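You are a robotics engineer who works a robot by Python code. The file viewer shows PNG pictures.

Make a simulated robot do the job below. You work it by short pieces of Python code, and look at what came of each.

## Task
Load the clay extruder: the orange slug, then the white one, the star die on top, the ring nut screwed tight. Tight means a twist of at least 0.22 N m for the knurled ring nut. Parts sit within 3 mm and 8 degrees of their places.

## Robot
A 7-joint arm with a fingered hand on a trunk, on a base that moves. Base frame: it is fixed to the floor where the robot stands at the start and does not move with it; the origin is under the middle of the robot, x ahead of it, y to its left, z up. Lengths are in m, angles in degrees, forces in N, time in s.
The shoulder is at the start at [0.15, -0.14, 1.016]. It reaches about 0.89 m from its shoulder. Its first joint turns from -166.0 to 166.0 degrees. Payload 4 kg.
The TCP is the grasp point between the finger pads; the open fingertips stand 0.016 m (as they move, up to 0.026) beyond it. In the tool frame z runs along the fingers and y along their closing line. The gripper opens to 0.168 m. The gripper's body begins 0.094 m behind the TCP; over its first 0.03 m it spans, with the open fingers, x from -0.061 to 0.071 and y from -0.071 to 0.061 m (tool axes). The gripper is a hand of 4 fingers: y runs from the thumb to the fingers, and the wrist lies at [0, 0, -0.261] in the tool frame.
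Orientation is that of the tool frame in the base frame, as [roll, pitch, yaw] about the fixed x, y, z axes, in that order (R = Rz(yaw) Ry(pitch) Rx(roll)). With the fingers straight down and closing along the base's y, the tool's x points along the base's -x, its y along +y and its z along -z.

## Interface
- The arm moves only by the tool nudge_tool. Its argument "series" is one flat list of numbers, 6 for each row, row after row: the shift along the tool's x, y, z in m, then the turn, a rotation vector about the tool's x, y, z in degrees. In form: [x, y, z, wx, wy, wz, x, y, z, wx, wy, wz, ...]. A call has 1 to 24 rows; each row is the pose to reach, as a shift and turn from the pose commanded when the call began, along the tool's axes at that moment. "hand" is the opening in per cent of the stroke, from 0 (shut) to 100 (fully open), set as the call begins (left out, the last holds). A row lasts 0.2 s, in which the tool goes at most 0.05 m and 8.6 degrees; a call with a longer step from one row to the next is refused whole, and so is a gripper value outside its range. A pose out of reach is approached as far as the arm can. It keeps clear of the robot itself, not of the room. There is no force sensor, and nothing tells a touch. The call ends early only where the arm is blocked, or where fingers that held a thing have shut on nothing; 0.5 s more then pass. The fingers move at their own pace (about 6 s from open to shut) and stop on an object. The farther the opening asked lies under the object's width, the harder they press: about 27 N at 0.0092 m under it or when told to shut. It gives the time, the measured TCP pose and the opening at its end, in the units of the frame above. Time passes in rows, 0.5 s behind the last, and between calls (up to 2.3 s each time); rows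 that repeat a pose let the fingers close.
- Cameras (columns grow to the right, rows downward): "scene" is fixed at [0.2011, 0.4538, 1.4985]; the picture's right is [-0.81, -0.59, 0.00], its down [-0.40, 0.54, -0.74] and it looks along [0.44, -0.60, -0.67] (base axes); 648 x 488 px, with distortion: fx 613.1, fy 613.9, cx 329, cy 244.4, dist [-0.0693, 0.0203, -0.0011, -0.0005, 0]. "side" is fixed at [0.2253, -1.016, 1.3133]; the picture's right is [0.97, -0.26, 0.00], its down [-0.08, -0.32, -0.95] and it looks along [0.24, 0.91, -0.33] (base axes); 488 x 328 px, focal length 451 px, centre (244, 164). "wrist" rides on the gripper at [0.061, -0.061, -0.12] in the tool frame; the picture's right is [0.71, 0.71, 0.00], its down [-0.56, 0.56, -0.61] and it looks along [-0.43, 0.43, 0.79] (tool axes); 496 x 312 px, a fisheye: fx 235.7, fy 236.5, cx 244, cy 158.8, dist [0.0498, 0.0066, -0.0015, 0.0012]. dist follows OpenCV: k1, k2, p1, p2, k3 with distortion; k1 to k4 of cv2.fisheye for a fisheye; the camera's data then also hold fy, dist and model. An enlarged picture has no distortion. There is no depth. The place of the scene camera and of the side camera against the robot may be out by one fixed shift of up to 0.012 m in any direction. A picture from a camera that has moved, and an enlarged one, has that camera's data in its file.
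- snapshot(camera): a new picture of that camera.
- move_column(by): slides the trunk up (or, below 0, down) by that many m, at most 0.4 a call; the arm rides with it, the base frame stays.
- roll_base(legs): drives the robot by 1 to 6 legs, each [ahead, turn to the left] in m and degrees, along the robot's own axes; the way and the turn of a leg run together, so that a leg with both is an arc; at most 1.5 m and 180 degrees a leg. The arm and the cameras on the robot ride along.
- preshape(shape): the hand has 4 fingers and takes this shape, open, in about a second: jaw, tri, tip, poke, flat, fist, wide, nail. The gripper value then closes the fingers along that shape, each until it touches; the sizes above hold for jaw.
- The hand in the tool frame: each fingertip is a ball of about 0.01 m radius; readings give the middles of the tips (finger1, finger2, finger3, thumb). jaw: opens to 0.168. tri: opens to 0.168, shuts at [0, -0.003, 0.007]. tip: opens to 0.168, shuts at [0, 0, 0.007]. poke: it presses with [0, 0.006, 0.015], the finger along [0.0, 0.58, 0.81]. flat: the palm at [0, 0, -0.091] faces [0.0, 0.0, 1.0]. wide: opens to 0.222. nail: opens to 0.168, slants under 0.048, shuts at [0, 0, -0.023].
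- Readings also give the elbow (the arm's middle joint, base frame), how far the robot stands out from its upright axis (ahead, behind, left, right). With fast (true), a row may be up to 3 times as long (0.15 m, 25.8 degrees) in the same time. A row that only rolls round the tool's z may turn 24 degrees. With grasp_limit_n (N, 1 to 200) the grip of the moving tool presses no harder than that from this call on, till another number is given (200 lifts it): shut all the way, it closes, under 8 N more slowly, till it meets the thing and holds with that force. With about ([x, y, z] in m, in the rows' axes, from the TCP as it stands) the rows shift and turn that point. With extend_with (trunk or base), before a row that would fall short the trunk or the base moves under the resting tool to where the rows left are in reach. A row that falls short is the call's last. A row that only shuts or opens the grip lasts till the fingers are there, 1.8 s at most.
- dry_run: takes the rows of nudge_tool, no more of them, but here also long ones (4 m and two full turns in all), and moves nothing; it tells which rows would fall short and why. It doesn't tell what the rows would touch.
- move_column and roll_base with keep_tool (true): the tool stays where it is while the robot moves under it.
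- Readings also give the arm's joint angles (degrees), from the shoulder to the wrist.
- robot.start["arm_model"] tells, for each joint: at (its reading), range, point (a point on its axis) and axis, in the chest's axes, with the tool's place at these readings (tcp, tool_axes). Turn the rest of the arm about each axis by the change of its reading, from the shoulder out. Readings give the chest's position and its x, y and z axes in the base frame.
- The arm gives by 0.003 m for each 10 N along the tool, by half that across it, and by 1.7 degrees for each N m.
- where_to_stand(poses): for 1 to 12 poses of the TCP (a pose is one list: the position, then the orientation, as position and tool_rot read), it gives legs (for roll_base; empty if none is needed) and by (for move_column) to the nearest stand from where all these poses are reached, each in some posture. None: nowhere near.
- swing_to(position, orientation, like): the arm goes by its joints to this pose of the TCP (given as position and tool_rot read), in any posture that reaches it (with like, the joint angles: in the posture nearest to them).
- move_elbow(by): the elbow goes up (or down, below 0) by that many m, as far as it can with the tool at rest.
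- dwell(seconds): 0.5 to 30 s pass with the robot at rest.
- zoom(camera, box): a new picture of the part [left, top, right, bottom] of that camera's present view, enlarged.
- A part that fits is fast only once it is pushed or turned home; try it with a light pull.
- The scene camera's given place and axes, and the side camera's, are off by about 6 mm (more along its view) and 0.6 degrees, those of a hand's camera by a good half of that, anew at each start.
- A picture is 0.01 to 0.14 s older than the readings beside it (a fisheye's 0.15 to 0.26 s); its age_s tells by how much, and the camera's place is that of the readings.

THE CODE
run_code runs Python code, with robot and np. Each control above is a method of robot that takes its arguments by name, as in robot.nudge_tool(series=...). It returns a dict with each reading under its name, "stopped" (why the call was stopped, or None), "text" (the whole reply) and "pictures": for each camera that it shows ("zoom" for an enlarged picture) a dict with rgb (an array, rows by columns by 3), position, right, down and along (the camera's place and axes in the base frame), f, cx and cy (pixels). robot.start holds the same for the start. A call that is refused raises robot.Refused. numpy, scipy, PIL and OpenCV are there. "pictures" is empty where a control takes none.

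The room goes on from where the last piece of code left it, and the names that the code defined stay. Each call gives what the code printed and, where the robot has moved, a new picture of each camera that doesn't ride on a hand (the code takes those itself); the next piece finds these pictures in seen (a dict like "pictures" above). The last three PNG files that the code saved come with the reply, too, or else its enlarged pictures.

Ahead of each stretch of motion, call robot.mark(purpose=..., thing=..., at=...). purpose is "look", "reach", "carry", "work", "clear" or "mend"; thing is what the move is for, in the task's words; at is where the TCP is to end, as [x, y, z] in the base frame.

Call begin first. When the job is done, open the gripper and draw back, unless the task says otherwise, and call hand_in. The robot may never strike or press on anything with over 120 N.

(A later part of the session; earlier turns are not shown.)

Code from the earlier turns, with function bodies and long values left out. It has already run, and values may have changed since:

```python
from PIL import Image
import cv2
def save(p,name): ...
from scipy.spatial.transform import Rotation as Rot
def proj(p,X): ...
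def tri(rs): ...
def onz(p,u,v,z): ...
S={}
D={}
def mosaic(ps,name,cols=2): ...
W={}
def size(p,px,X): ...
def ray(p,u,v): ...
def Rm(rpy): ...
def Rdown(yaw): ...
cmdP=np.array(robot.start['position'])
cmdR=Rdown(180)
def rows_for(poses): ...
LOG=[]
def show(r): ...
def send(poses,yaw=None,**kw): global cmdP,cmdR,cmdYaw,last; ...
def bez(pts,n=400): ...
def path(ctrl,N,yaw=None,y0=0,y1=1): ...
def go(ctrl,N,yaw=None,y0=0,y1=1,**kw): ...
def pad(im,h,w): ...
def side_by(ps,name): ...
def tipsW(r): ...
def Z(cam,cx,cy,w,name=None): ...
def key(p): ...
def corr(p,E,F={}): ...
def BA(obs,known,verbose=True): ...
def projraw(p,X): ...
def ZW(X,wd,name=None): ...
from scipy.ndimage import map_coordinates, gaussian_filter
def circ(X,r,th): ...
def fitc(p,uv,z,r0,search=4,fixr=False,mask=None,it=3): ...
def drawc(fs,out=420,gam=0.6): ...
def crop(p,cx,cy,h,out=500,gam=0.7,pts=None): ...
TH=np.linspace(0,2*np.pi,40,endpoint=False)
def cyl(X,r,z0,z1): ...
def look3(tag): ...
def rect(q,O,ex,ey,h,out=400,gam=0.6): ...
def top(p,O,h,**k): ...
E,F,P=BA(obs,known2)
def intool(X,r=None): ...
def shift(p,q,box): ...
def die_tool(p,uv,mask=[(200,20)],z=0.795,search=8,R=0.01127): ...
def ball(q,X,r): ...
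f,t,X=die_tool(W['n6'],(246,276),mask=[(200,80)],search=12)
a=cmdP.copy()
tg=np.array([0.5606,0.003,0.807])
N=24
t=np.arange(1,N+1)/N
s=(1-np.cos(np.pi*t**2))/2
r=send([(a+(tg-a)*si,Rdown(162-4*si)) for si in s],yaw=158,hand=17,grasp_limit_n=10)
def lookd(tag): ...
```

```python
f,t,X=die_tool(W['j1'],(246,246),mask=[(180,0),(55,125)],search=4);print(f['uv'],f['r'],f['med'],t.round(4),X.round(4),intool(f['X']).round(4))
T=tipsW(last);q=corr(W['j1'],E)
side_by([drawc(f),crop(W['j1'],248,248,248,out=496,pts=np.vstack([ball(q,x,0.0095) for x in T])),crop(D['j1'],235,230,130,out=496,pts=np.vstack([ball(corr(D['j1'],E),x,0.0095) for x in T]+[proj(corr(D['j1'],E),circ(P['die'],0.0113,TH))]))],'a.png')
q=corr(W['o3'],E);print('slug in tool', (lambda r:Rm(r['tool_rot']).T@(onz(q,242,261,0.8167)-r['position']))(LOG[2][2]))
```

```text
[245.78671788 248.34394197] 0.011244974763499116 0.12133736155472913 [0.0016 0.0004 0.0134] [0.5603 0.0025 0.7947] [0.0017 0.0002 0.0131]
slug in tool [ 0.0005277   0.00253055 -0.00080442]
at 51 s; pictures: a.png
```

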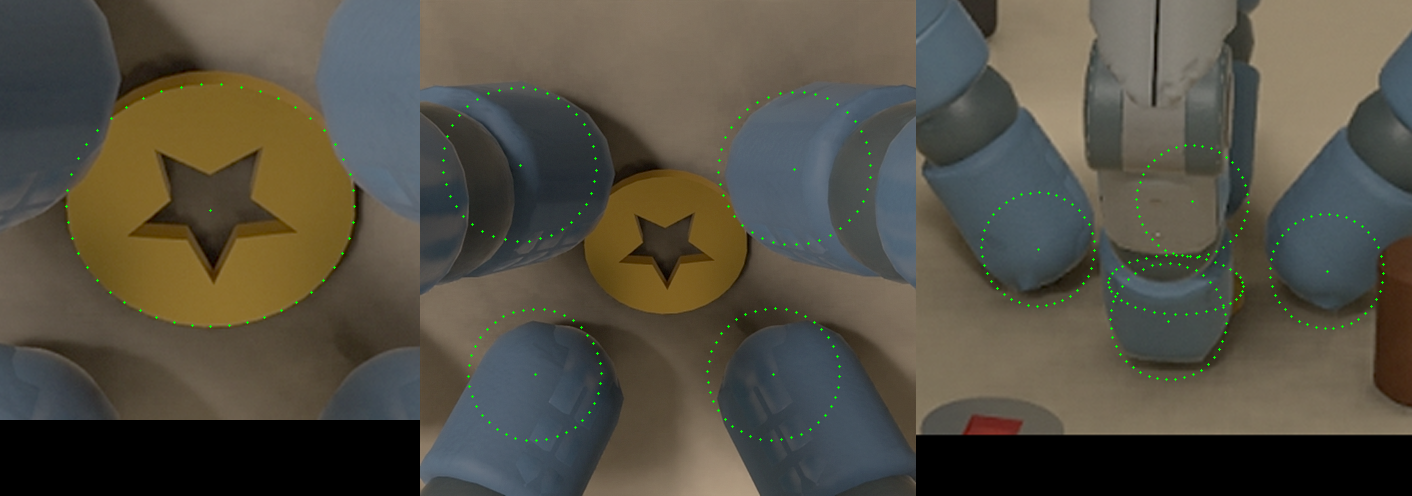

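```python
al=np.array([-0.4347,0.4347,0.7887]);rt=np.array([.7071,.7071,0]);dn=np.cross(al,rt)
FL=np.diag([-1,1,-1.])  # tool frame shown as base frame at yaw 180
def handcam(p):
    q=dict(p);q['position']=FL@np.array([0.061,-0.061,-0.12]);q['right']=FL@rt;q['down']=FL@dn;q['along']=FL@al;return q
def inhand(p,uv,z,R,**k):
    q=handcam(p);f=fitc(q,uv,z,R,**k);X=q['position']+(f['X']-q['position'])*R/f['r'];return X,f
for n,p,uv,z,R,k in [('orange',W['h5'],(241,333),0.001,0.0080,dict(search=3)),('white',W['h8'],(240,336),0.001,0.008,dict(search=3)),
   ('die',W['j1'],(246,248),-0.012,0.01127,dict(search=4,mask=[(180,0),(55,125)])),
   ('barrel h7',W['h7b'],(247,248),-0.014,0.0130,dict(search=4)),('barrel h10',W['h10'],(238,238),-0.015,0.0130,dict(search=4))]:
    X,f=inhand(p,uv,z,R,**k);print(n,X.round(4),f['X'].round(4),round(f['med'],2))
for k in ('j1','o3','h7b','h10','n5'):
    p=W[k];Rt=np.c_[p['right'],p['down'],p['along']]@np.c_[rt,dn,al].T;print(k,(p['position']-Rt@[0.061,-0.061,-0.12]).round(4),Rot.from_matrix(Rt).as_euler('xyz',degrees=True).round(2),p['cx'],p['f'])
```

```text
orange [0.0007 0.0006 0.0033] [0.0019 0.0018 0.001 ] 0.57
white [0.0006 0.0003 0.0043] [0.0023 0.0021 0.001 ] 0.49
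die [ 0.0004 -0.0011 -0.0113] [ 0.0007 -0.0008 -0.012 ] 0.12
barrel h7 [ 0.0019  0.0025 -0.0164] [ 0.0008  0.0014 -0.014 ] 0.32
barrel h10 [ 0.0017  0.0011 -0.0159] [ 0.0012  0.0007 -0.015 ] 0.3
j1 [0.5603 0.0024 0.8081] [ 1.7990e+02 -1.1000e-01  1.5818e+02] 253.1 1126.4
o3 [0.6853 0.0658 0.8163] [-1.7988e+02 -4.0000e-02  1.5313e+02] 243.0 1024.6
h7b [0.4911 0.1627 0.9988] [-1.7988e+02 -1.3000e-01  1.7976e+02] 241.7 1371.1
h10 [0.4911 0.1654 0.9969] [-1.7982e+02 -5.0000e-02  1.7974e+02] 241.7 1371.1
n5 [0.5606 0.0037 0.7814] [-179.96   -0.2   162.17] 252.6 1029.1
at 51 s; pictures: none, as the robot has not moved
```

```python
a=cmdP+cmdR@np.array([0.0009,-0.0017,0])
robot.mark(purpose='reach',thing='star die',at=[a[0],a[1],0.803])
r=send([(a-[0,0,dz],cmdR) for dz in (0.001,0.0035,0.0047)])
W['j2']=Z('wrist',243,140,100)
r=send([(cmdP,cmdR)],hand=0,grasp_limit_n=8)
lookd('j3');side_by([W['j2'],W['j3']],'a.png')
```

```text
t 51.5 stopped None pos [0.5612, 0.0023, 0.807] rot [179.9, -0.1, 158.2] open 0.0291 
 cmd [0.5591 0.0018 0.8023] 158 tips [[0.0238, -0.0001, 0.0056], [-0.0004, 0.0244, 0.0065], [-0.0225, -0.0001, 0.0068], [-0.0002, -0.023, 0.0075]] 
 q [4.0, -6.3, 31.1, 120.2, 0.0, 28.7, -65.9] chest [-0.0002, 0.0001, 1.095]
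t 53.5 stopped None pos [0.5588, -0.0031, 0.8095] rot [-179.7, 0.2, 157.7] open 0.0 
 cmd [0.5591 0.0018 0.8023] 158 tips [[0.0111, -0.0007, 0.0077], [-0.0003, 0.012, 0.0082], [-0.0102, -0.0012, 0.008], [0.0005, -0.0116, 0.0061]] 
 q [4.1, -6.2, 30.8, 120.3, 0.4, 29.0, -66.0] chest [-0.0011, -0.0015, 1.0956]
at 53 s; pictures: scene, side, b.png, c.png, a.png
```

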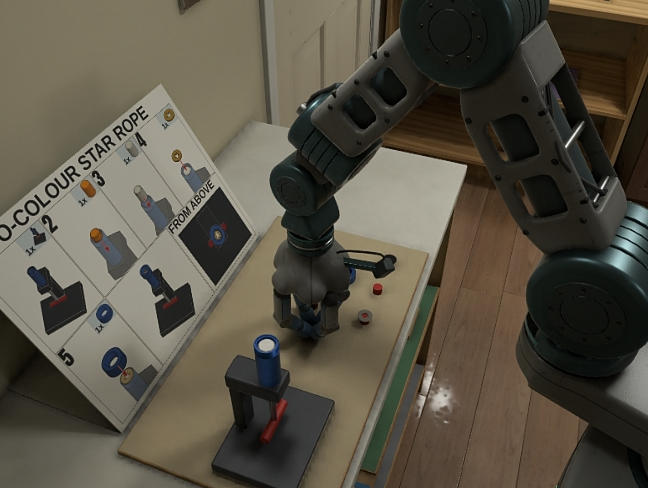

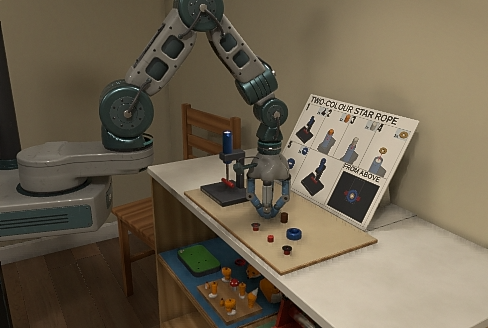

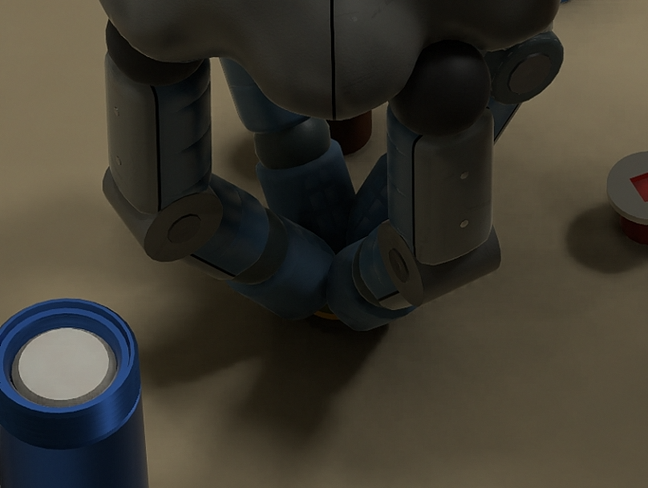

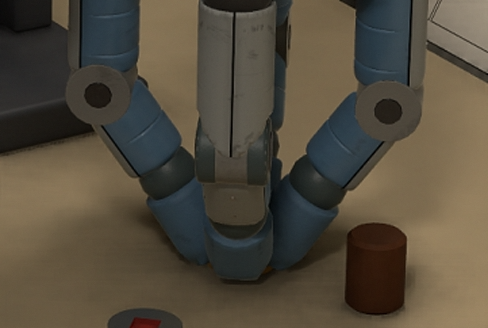

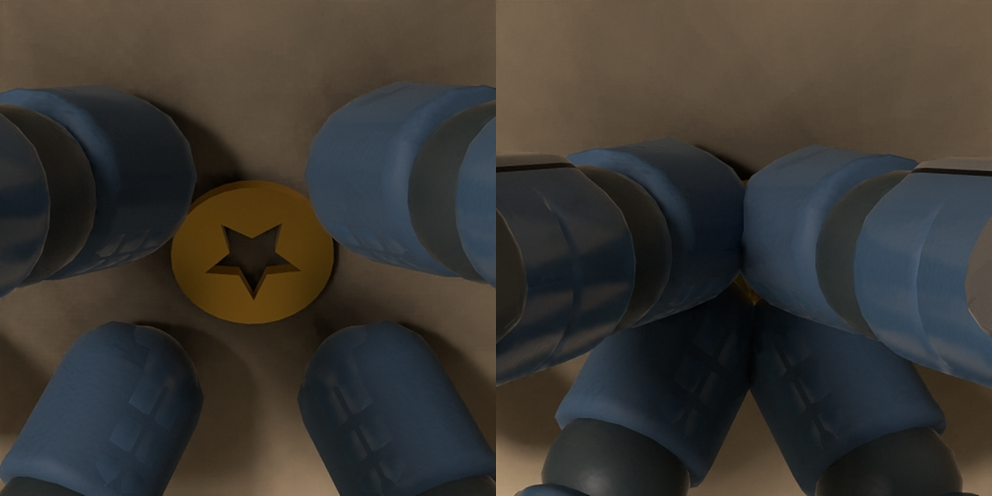

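```python
a=Z('scene',310,330,40);b=Z('side',268,214,25);c=Z('wrist',243,140,50)
def gam(p,g=0.45): return (255*(p['rgb']/255.)**g).astype(np.uint8)
def over(p,X,g=0.45):
    im=gam(p,g).copy()
    for q in proj(corr(p,E),X): cv2.circle(im,tuple(np.round(q-.5).astype(int).tolist()),1,(0,255,0),-1)
    return im
dd=cyl(P['die'],0.01127,0,-0.002)
side_by([over(a,dd),gam(c)],'a.png');Image.fromarray(over(b,dd)).save('b.png')
Z('scene',400,340,130,'c.png')
print(last['text'])
```

```text
clock: 53.5
position: [0.5588, -0.0031, 0.8095]
tool_rot: [-179.7, 0.2, 157.7]
opening: 0.0
shape: jaw
fingertips: [[0.0111, -0.0007, 0.0077], [-0.0003, 0.012, 0.0082], [-0.0102, -0.0012, 0.008], [0.0005, -0.0116, 0.0061]]
joint angles: [4.1, -6.2, 30.8, 120.3, 0.4, 29.0, -66.0]
elbow: [0.3938, -0.0065, 1.2986]
joints allow a turn about the tool's z of: [250.0, -110.0]
trunk travel left (down, up): [-0.58, 0.01]
robot x, y, heading: [0.0007, 0.0015, -0.1]
stands out: [0.619, 0.255, 0.267, 0.267]
chest position: [-0.0011, -0.0015, 1.0956]
chest axes: [[1.0, 0.0, 0.0012], [0.0, 1.0, 0.0005], [-0.0012, -0.0005, 1.0]]
at 53 s; pictures: a.png, b.png, c.png
```

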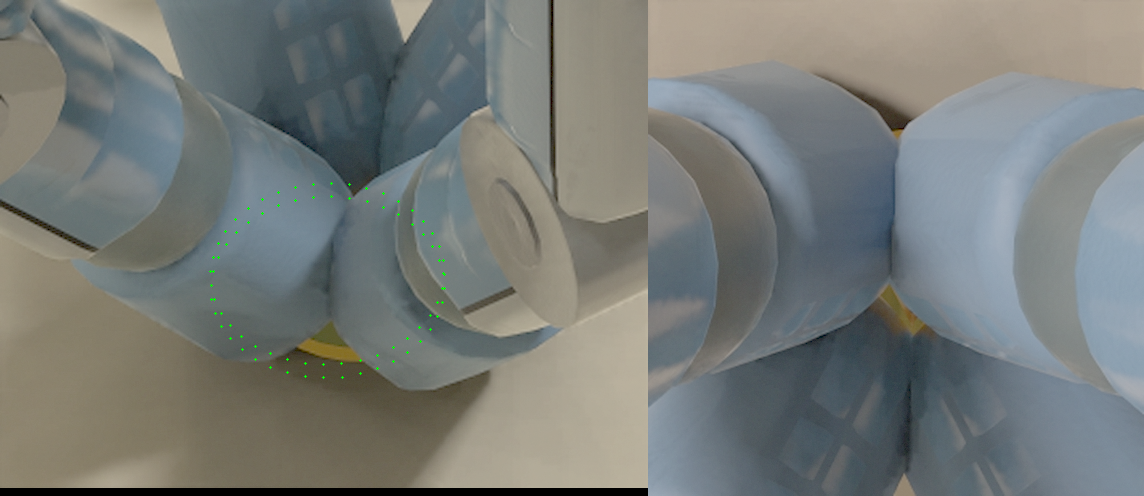

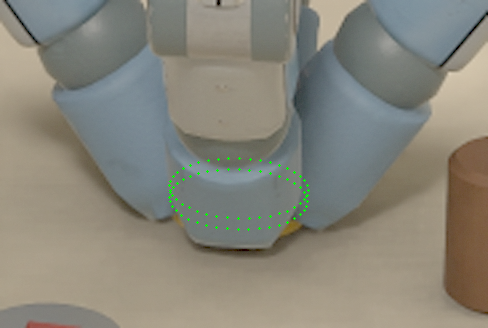

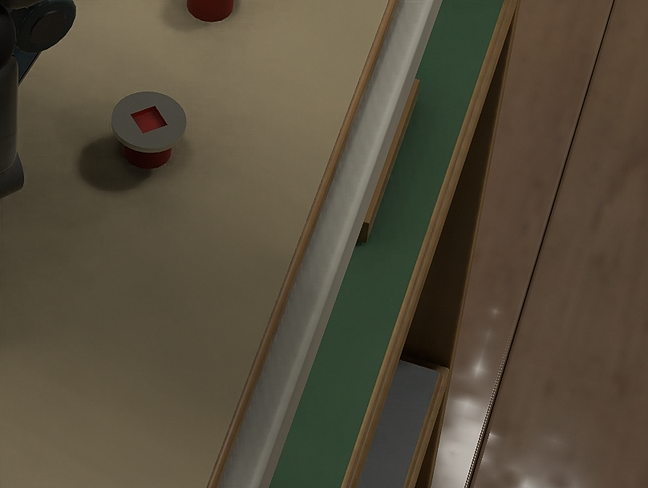

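```python
e1=Z('scene',400,340,130);e2=Z('side',235,240,70,'b.png');e3=Z('side',283,272,40,'c.png')
q=corr(e1,E)
for n,a,b,z in [('board top',(390,0),(208,488),0.793),('board foot',(399,0),(219,488),0.787),('table top',(431,0),(262,488),0.787),('table low',(441,0),(273,488),0.765)]:
    A,Bb=onz(q,*a,z),onz(q,*b,z);t=(Bb-A)/np.linalg.norm(Bb-A);nn=np.array([t[1],-t[0],0]);print(n,A.round(4),Bb.round(4),np.degrees(np.arctan2(nn[1],nn[0])).round(1),'die dist',((P['die']-A)@nn).round(4))
U=np.array([np.cos(np.radians(15)),np.sin(np.radians(15)),0]);V=np.array([-U[1],U[0],0])
for k in P: print(k,((P[k]-P['die'])@np.c_[U,V]).round(4))
q=corr(W['d'],E,F)
for n,a,z in [('board top',(350,80),0.793),('board foot',(350,72),0.787),('table top',(350,50),0.787),('table low',(350,38),0.765)]: print(n,((onz(q,*a,z)-P['die'])@np.c_[U,V]).round(4))
Image.fromarray(crop(W['d'],380,80,80)).save('a.png')
```

```text
board top [ 0.4831 -0.1617  0.793 ] [0.4282 0.0279 0.793 ] 16.2 die dist 0.1213
board foot [ 0.4833 -0.1688  0.787 ] [0.4278 0.0224 0.787 ] 16.2 die dist 0.1232
table top [ 0.475 -0.175  0.787] [0.4182 0.0152 0.787 ] 16.6 die dist 0.134
table low [ 0.481  -0.1967  0.765 ] [ 4.227e-01 -4.000e-04  7.650e-01] 16.6 die dist 0.1342
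orange [0.1367 0.0283]
white [ 0.1015 -0.1434]
brown [ 0.0178 -0.0494]
die [0. 0.]
nut [-0.0066 -0.1257]
sq [-0.0669 -0.0508]
peg [-0.0658 -0.1156]
barrel [-0.0265  0.1749]
held [0.006  0.1635]
board top [-0.1203 -0.042 ]
board foot [-0.1214 -0.0432]
table top [-0.1292 -0.0469]
table low [-0.1276 -0.0485]
at 53 s; pictures: b.png, c.png, a.png
```

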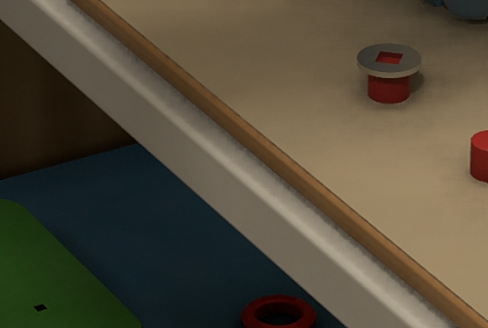

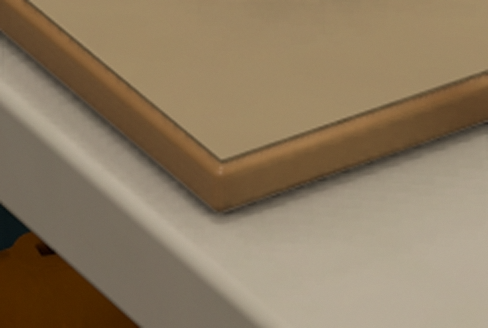

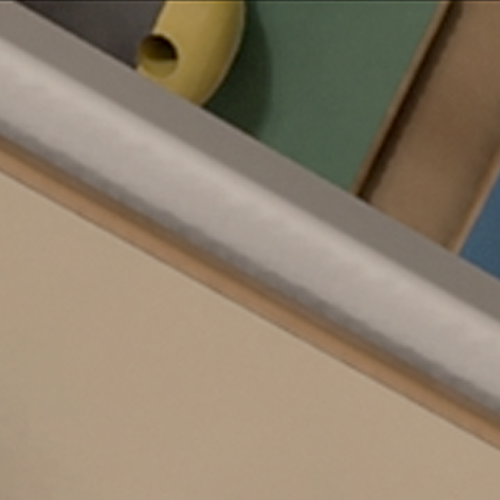

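```python
U=np.array([np.cos(np.radians(16.2)),np.sin(np.radians(16.2)),0]);V=np.array([-U[1],U[0],0])
tg=np.array([0.5310,-0.0065,0.8068])
robot.mark(purpose='mend',thing='star die',at=list(tg))
r=go([[0.5585,0.0,0.8075],[0.55,-0.002,0.8068],tg],8)
lookd('j4')
print('barrel',shift(S['j3'],S['j4'],(10,320,125,420)))
```

```text
t 55.6 stopped None pos [0.5326, -0.0061, 0.8095] rot [179.7, 0.2, 158.2] open 0.0014 
 cmd [ 0.531  -0.0065  0.8068] 158 tips [[0.0111, -0.0007, 0.0077], [0.0, 0.0125, 0.0072], [-0.0114, 0.0003, 0.0079], [-0.0003, -0.0116, 0.0066]] 
 q [5.1, -6.5, 27.0, 127.7, -0.1, 24.9, -66.6] chest [0.0003, -0.0001, 1.0966]
barrel (array([ 0.68, -0.12], dtype=float32), 1.0)
at 56 s; pictures: scene, side, a.png, b.png, c.png
```

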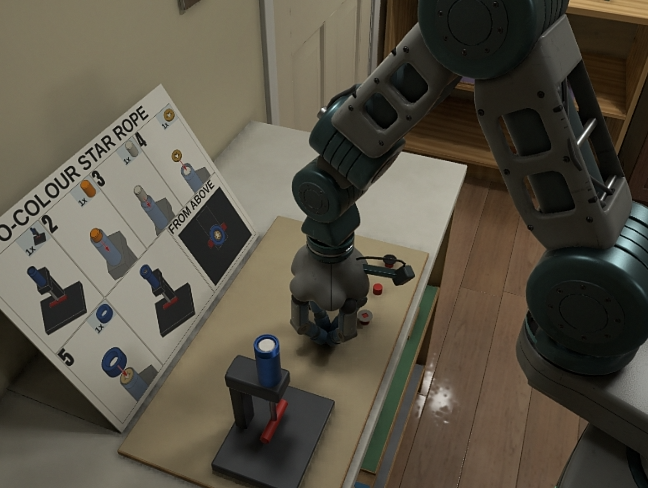

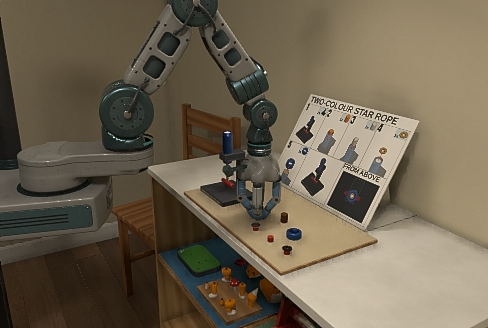

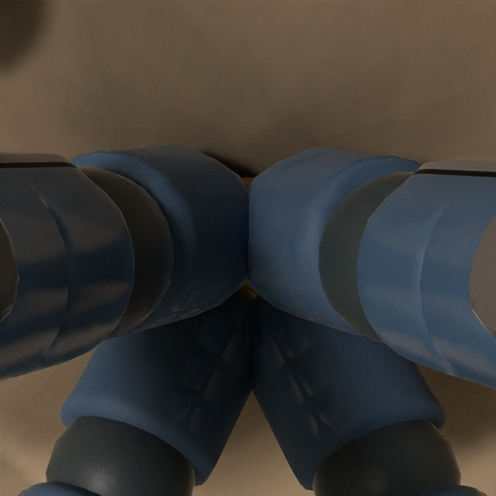

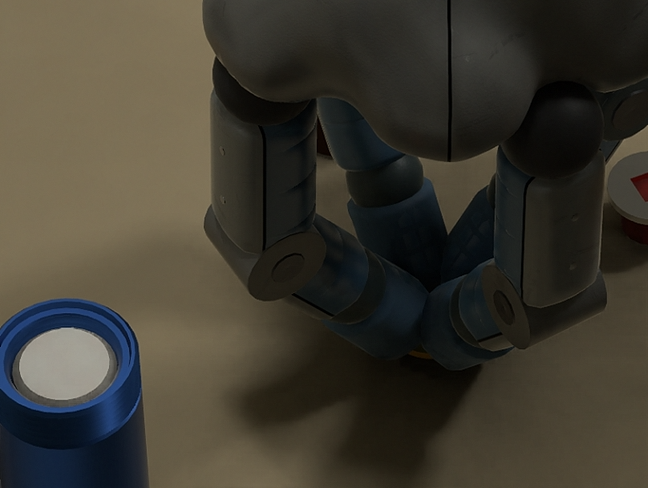

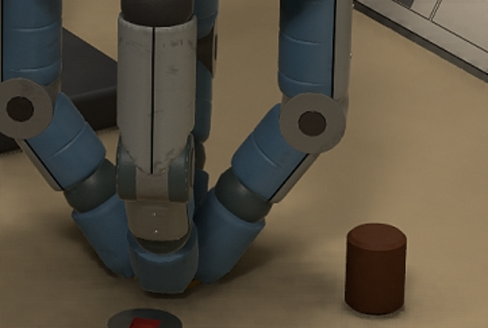

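```python
from scipy.spatial.transform import Slerp
def Rt(yaw,tilt): return Rdown(yaw)@Rot.from_euler('y',-tilt,degrees=True).as_matrix()
def pathR(ctrl,N,R,y0=0,y1=1,s=None):
    c=bez([cmdP]+list(ctrl));L=np.r_[0,np.cumsum(np.linalg.norm(np.diff(c,axis=0),axis=1))]
    if s is None: s=(1-np.cos(np.pi*np.arange(1,N+1)/N))/2
    sl=Slerp([0,1],Rot.from_matrix([cmdR,R]))
    return [(np.array([np.interp(si*L[-1],L,c[:,k]) for k in range(3)]),sl(float(np.clip((si-y0)/(y1-y0),0,1))).as_matrix()) for si in s]
r=send(pathR([cmdP+[0,0,0.053]],10,Rt(196,4.5),y0=0.15),yaw=196)
r=robot.preshape(shape='nail');show(r);last=r
W['d5']=Z('wrist',243,108,70);S['d5']=Z('scene',325,335,108,'b.png');D['d5']=Z('side',258,215,81)
side_by([W['d5'],D['d5']],'a.png')
```

```text
t 58.1 stopped None pos [0.531, -0.0067, 0.8604] rot [179.8, 4.6, -164.1] open 0.002 
 cmd [ 0.531  -0.0065  0.8598] 196 tips [[0.0112, 0.0002, 0.0069], [0.0, 0.0125, 0.0072], [-0.0114, 0.0003, 0.0079], [-0.0003, -0.0116, 0.0066]] 
 q [12.0, -15.7, 14.7, 131.8, -1.4, 29.0, -101.5] chest [0.0004, -0.0001, 1.0966]
t 59.0 stopped None pos [0.5311, -0.0066, 0.8606] rot [179.8, 4.6, -164.1] open 0.168 
 cmd [ 0.531  -0.0065  0.8598] 196 tips [[0.1166, -0.0003, -0.006], [0.0002, 0.0875, 0.0106], [-0.1185, -0.0001, -0.0073], [0.0005, -0.0906, 0.008]] 
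 q [11.9, -15.7, 14.7, 131.8, -1.3, 29.0, -101.4] chest [0.0003, -0.0002, 1.0966]
at 59 s; pictures: scene, side, b.png, a.png
```

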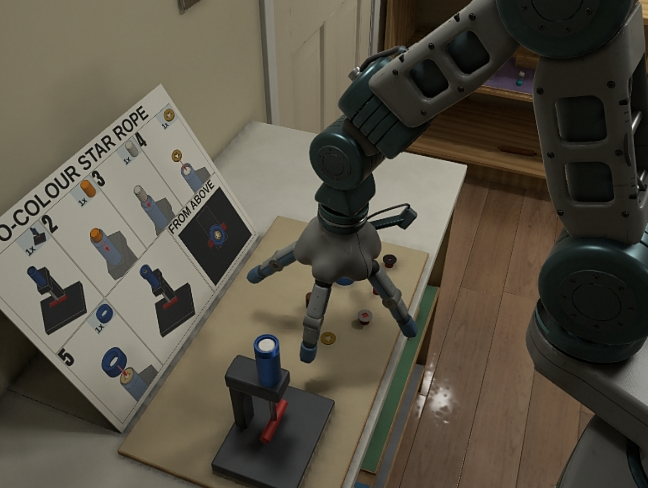

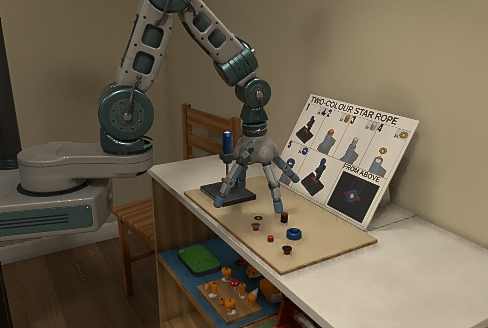

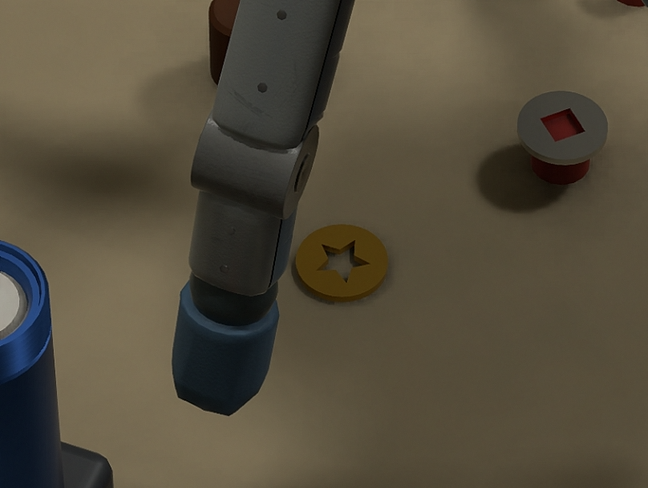

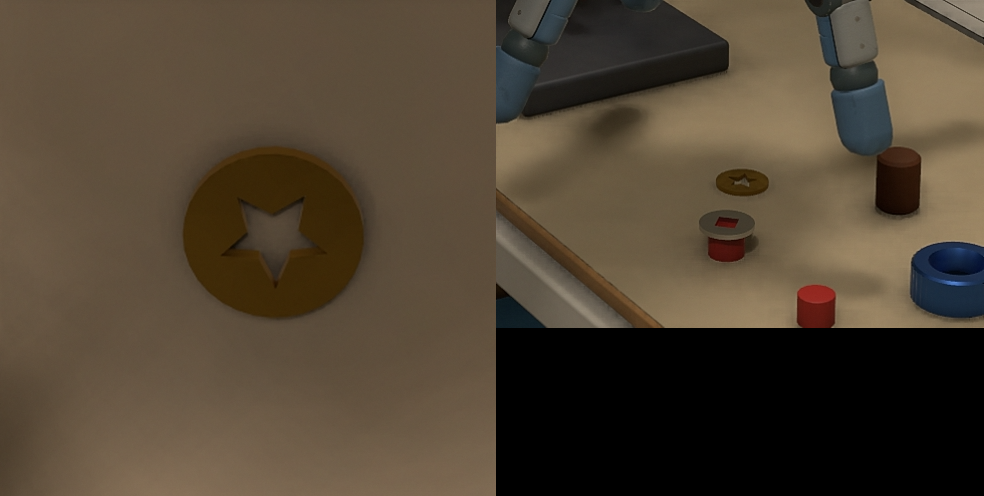

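```python
f=fitc(corr(S['d5'],E),(342,260),P['die'][2],0.01127,mask=[(-10,190)],fixr=True);die2=f['X'];print(die2.round(4),((die2-P['die'])@np.c_[U,V]).round(4))
f=fitc(corr(W['d5'],E),(273,237),P['die'][2],0.01127,mask=[(170,10)],fixr=True);print(f['X'].round(4))
im1=top(S['d5'],die2,0.016)
tg=np.r_[(die2[:2]+[-0.0012,-0.0008]),0.7975]-cmdR@np.array([0,0,-0.015]);print(tg)
robot.mark(purpose='reach',thing='star die',at=[tg[0],tg[1],0.777])
N=24;t=np.arange(1,N+1)/N;s=(1-np.cos(np.pi*t**1.7))/2;s=1-(1-s)**1.4
r=send(pathR([tg],N,cmdR,s=s),hand=20,grasp_limit_n=10)
def lookd(tag):
    W[tag]=Z('wrist',243,160,110);S[tag]=Z('scene',370,350,150,'b.png');D[tag]=Z('side',258,212,110,'c.png');save(W[tag],'a.png')
lookd('m1');side_by([W['m1'],im1],'a.png')
```

```text
[ 0.5339 -0.003   0.7953] [-0.0284  0.0012]
[ 0.533  -0.0041  0.7953]
[ 0.53378899 -0.0034419   0.78254624]
t 66.0 stopped None pos [0.5339, -0.0041, 0.7837] rot [179.8, 4.6, -164.1] open 0.0335 
 cmd [ 0.5338 -0.0034  0.7825] 196 tips [[0.1241, -0.0003, -0.0121], [0.0, 0.0258, -0.0245], [-0.1241, 0.0003, -0.0131], [0.0001, -0.0261, -0.0226]] 
 q [11.6, -15.7, 30.8, 130.3, -1.2, 14.4, -101.4] chest [0.0003, -0.0002, 1.0966]
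at 66 s; pictures: scene, side, b.png, c.png, a.png
```

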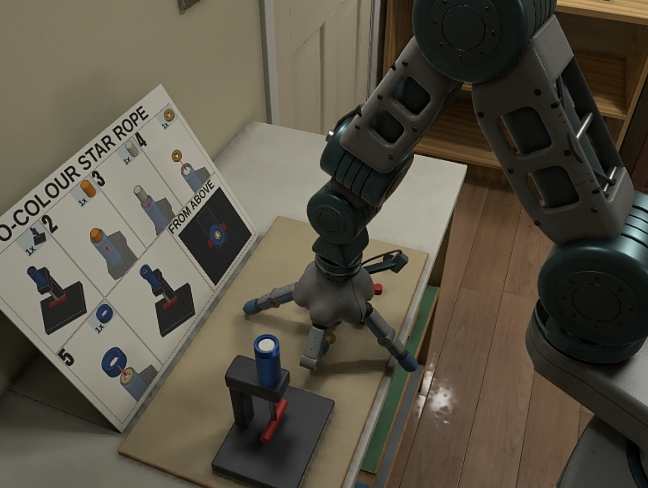

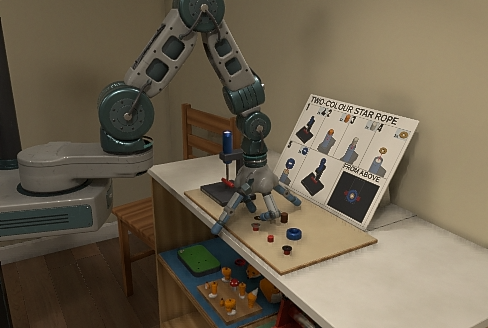

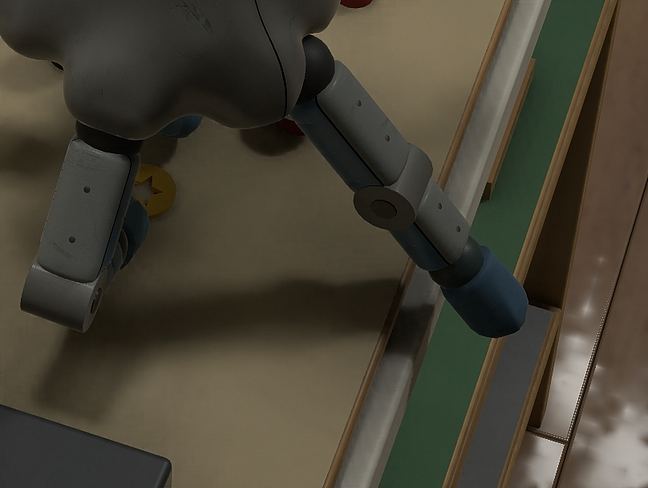

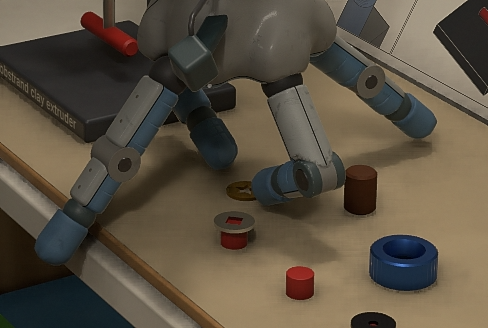

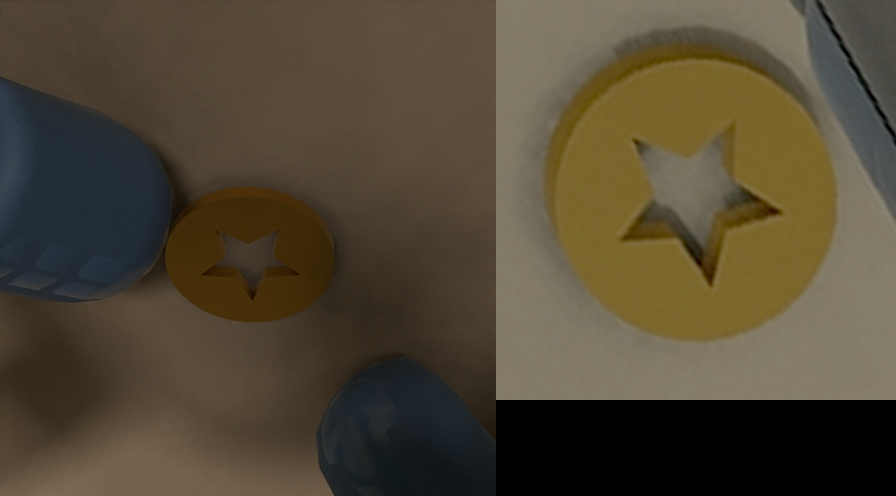

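```python
def cam2tool(p,X):
    c=np.c_[p['right'],p['down'],p['along']].T@(X-p['position']);return np.array([0.061,-0.061,-0.12])+np.c_[rt,dn,al]@c-np.array([-0.0012,0.0011,0])
def intool2(p,uv,z,R,**k):
    f=fitc(p,uv,z,R,**k);X=p['position']+(f['X']-p['position'])*R/f['r'];return cam2tool(p,X),f
t,f=intool2(W['m1'],(251,259),0.797,0.01127,mask=[(200,110)],search=4);print(t.round(4),f['med'])
for k,uv in (('n6',(241,269.6)),('n3',(248,229))):
    t_,f_=intool2(W[k],uv,0.797,0.01127,mask=[(200,80)],search=4);print(k,t_.round(4),f_['med'])
Image.fromarray(drawc(f)).save('a.png')
```

```text
[ 0.001  -0.0015 -0.014 ] 0.21024632130534965
n6 [ 0.0013 -0.0034 -0.0172] 0.25584843412755026
n3 [ 0.0024 -0.0032 -0.0099] 0.1400473845063361
at 66 s; pictures: a.png
```

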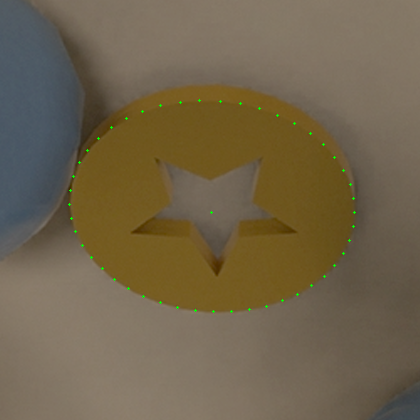

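```python
a=cmdP+cmdR@np.array([0.0005,-0.0012,0])
r=send([(a-[0,0,dz],cmdR) for dz in (0.0015,0.004,0.0058,0.0062)])
def lookd(tag):
    W[tag]=Z('wrist',243,170,110,'a.png');D[tag]=Z('side',258,214,60,'c.png')
lookd('m2')
```

```text
t 67.1 stopped None pos [0.5326, -0.005, 0.7781] rot [179.8, 4.6, -164.2] open 0.0335 
 cmd [ 0.5336 -0.0047  0.7763] 196 tips [[0.1241, -0.0003, -0.0121], [0.0, 0.0258, -0.0245], [-0.1241, 0.0003, -0.0131], [0.0001, -0.0261, -0.0226]] 
 q [11.7, -15.7, 32.1, 130.0, -1.2, 13.4, -101.6] chest [0.0002, -0.0002, 1.0966]
at 67 s; pictures: scene, side, a.png, c.png
```

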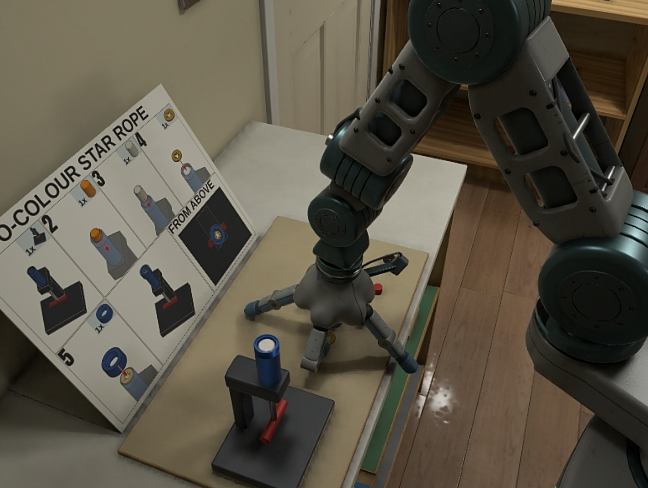

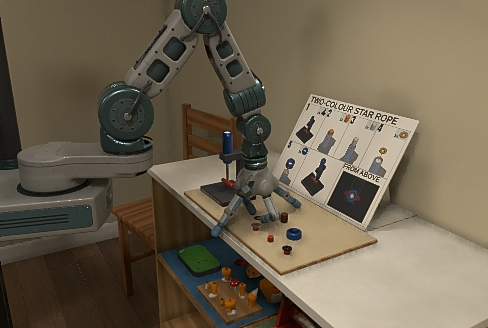

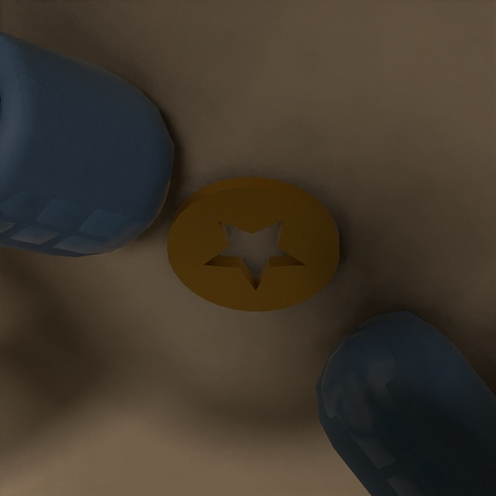

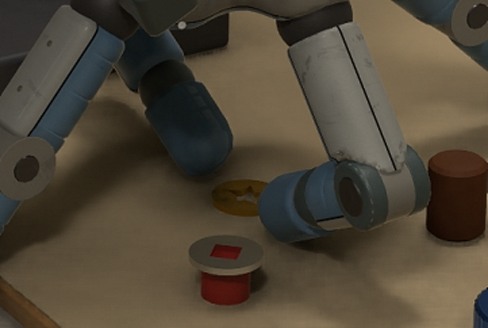

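```python
t,f=intool2(W['m2'],(254,249),0.797,0.01127,mask=[(150,30)],search=4);print(t.round(4),f['med'])
a=cmdP+cmdR@np.array([0.0004,0,0])
r=send([(a-[0,0,dz],cmdR) for dz in (0.0012,0.0016)])
lookd('m3')
t,f=intool2(W['m3'],(252,253),0.797,0.01127,mask=[(150,30)],search=7);print(t.round(4),f['med'])
```

```text
[ 0.0001  0.0001 -0.0193] 0.2651232173055044
t 67.7 stopped None pos [0.5327, -0.0052, 0.7776] rot [179.9, 4.6, -164.1] open 0.034 
 cmd [ 0.5333 -0.0048  0.7747] 196 tips [[0.1241, -0.0003, -0.0121], [0.0, 0.0258, -0.0245], [-0.1241, 0.0003, -0.0131], [0.0, -0.026, -0.0239]] 
 q [11.7, -15.7, 32.3, 129.9, -1.1, 13.3, -101.6] chest [0.0, -0.0002, 1.0967]
[ 0.0001  0.0004 -0.0199] 0.17659013410359323
at 68 s; pictures: scene, side, a.png, c.png
```

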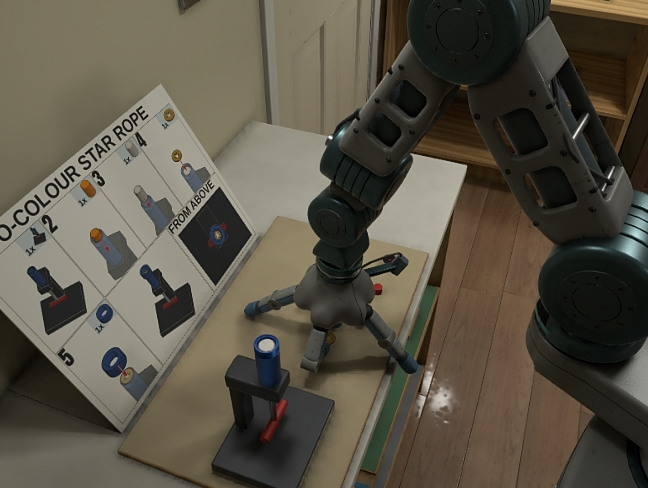

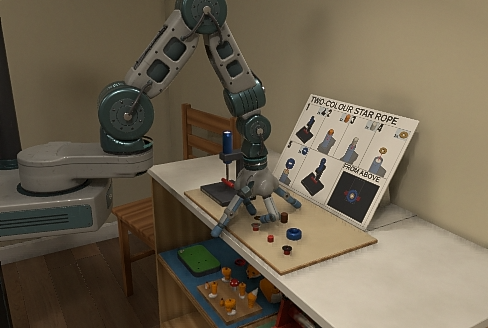

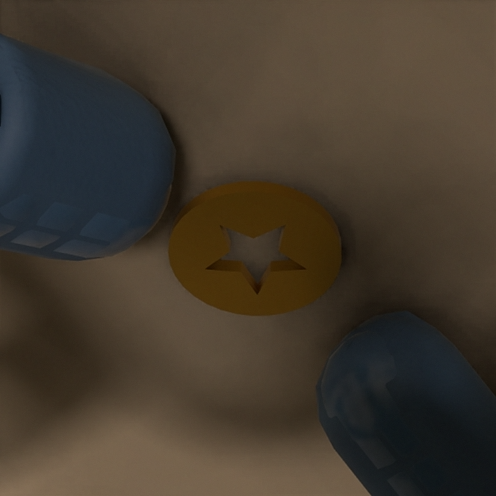

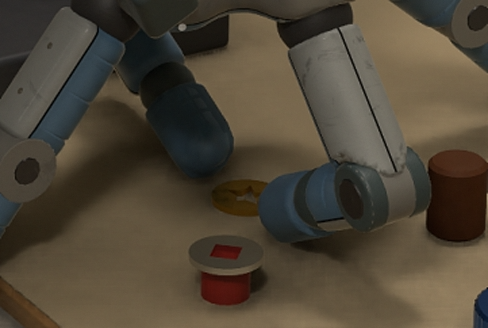

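```python
def rewarp(p,q):
    k=q['f']/p['f'];M=np.array([[k,0,(q['cx']-.5)-(p['cx']-.5)*k],[0,k,(q['cy']-.5)-(p['cy']-.5)*k]])
    return dict(rgb=cv2.warpAffine(p['rgb'],M,(496,496),flags=cv2.INTER_CUBIC))
def blue(p):
    im=gaussian_filter(p['rgb'].astype(float),(1,1,0));x=(im[...,2]-im[...,0])/(im[...,2]+im[...,0]+5)
    return dict(rgb=np.repeat((np.clip((x+0.1)*5,0,1)*255).astype(np.uint8)[...,None],3,2))
m1=blue(rewarp(W['m1'],W['m2']))
for k in ('m2','m3'): print(k,'thumb',shift(m1,blue(W[k]),(30,40,190,275)),'f2',shift(m1,blue(W[k]),(300,295,480,440)))
```

```text
m2 thumb (array([0.59, 0.7 ], dtype=float32), 0.999) f2 (array([0.31, 0.02], dtype=float32), 0.999)
m3 thumb (array([2.21, 4.41], dtype=float32), 0.999) f2 (array([0.22, 0.08], dtype=float32), 0.999)
at 68 s; pictures: none, as the robot has not moved
```

```python
pv=np.array([0,0,-0.015]);R2=cmdR@Rot.from_euler('x',1.0,degrees=True).as_matrix();a=cmdP+cmdR@pv-R2@pv-[0,0,0.0003]
r=send([(a,R2)]*2)
lookd('m4')
for k in ('m4',): print(k,'thumb',shift(m1,blue(W[k]),(30,40,190,275)),'f2',shift(m1,blue(W[k]),(300,295,480,440)))
t,f=intool2(W['m4'],(254,253),0.797,0.01127,mask=[(150,30)],search=7);print(t.round(4),f['med'])
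```

```text
t 68.1 stopped None pos [0.5326, -0.005, 0.7776] rot [-179.1, 4.5, -164.1] open 0.0338 
 cmd [ 0.5333 -0.0051  0.7744] 196 tips [[0.1241, -0.0003, -0.0121], [0.0, 0.0258, -0.0245], [-0.1241, 0.0003, -0.0131], [-0.0002, -0.0256, -0.0231]] 
 q [11.1, -16.0, 32.2, 130.2, 0.0, 13.1, -101.0] chest [0.0001, 0.0001, 1.0966]
m4 thumb (array([2.86, 5.99], dtype=float32), 0.999) f2 (array([-0.41,  0.95], dtype=float32), 0.999)
[ 0.0002  0.0003 -0.0204] 0.4221682712142324
at 68 s; pictures: scene, side, a.png, c.png
```

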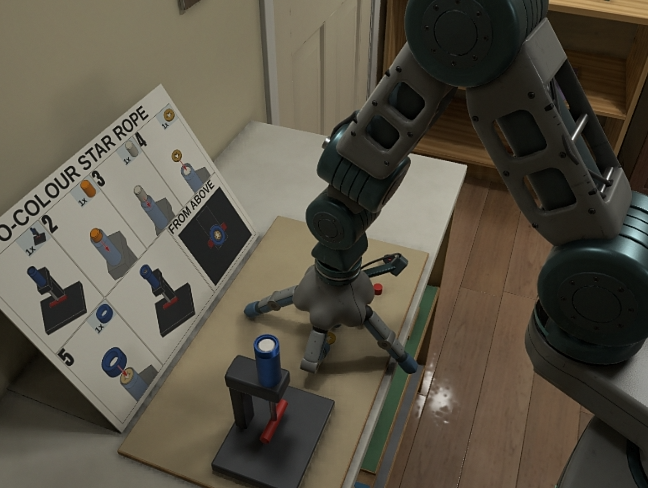

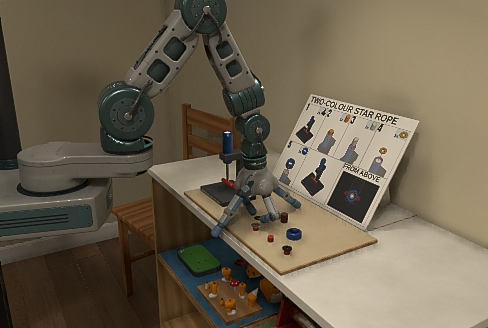

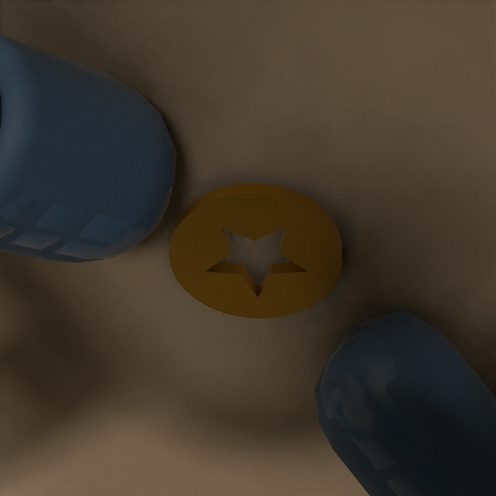

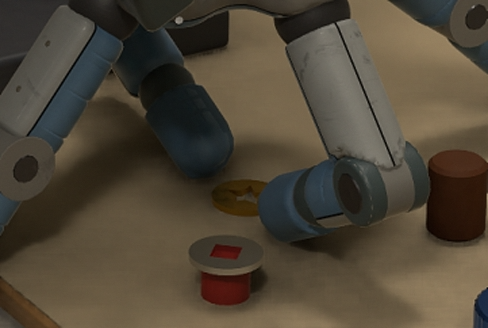

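```python
r=send([(cmdP,cmdR)],hand=0,grasp_limit_n=5)
lookd('m5')
```

```text
t 69.9 stopped None pos [0.5331, -0.0064, 0.7759] rot [-179.0, 4.7, -164.0] open 0.0148 
 cmd [ 0.5333 -0.0051  0.7744] 196 tips [[0.1165, 0.0, -0.0069], [-0.0002, 0.0164, -0.0239], [-0.1224, -0.0005, -0.0114], [0.0001, -0.0148, -0.0242]] 
 q [11.2, -16.0, 32.1, 130.4, 0.0, 12.6, -101.1] chest [0.0, -0.0002, 1.0966]
at 70 s; pictures: scene, side, a.png, c.png
```

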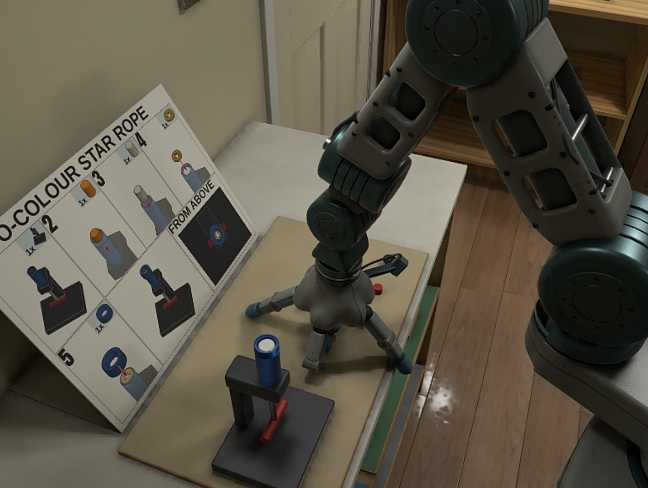

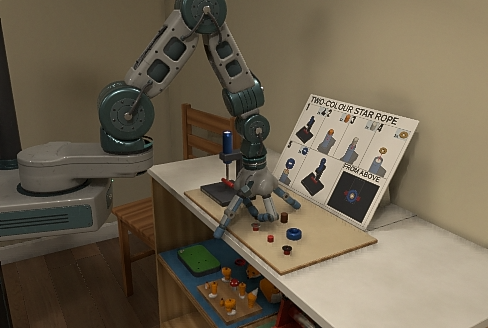

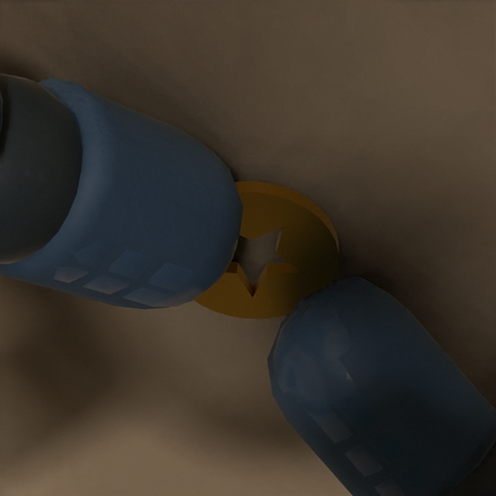

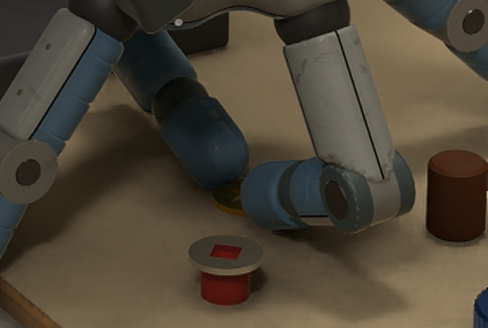

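```python
robot.mark(purpose='carry',thing='star die',at=[0.4905,0.1645,0.970])
a=cmdP.copy()
r=send([(a+[0,0,dz],cmdR) for dz in (0.003,0.009,0.016,0.021,0.023)])
W['m6']=Z('wrist',243,170,110,'a.png');D['m6']=Z('side',258,206,50,'c.png');S['m6']=Z('scene',328,325,70,'b.png')
```

```text
t 71.4 stopped None pos [0.5343, -0.006, 0.7981] rot [-179.0, 4.5, -164.0] open 0.0141 
 cmd [ 0.5333 -0.0051  0.7974] 196 tips [[0.1086, 0.0007, -0.0001], [-0.0002, 0.0164, -0.0239], [-0.1071, -0.0002, 0.0003], [0.0001, -0.0148, -0.0242]] 
 q [11.1, -16.1, 27.6, 131.0, 0.1, 16.8, -100.9] chest [0.0004, -0.0002, 1.0966]
at 71 s; pictures: scene, side, a.png, c.png, b.png
```

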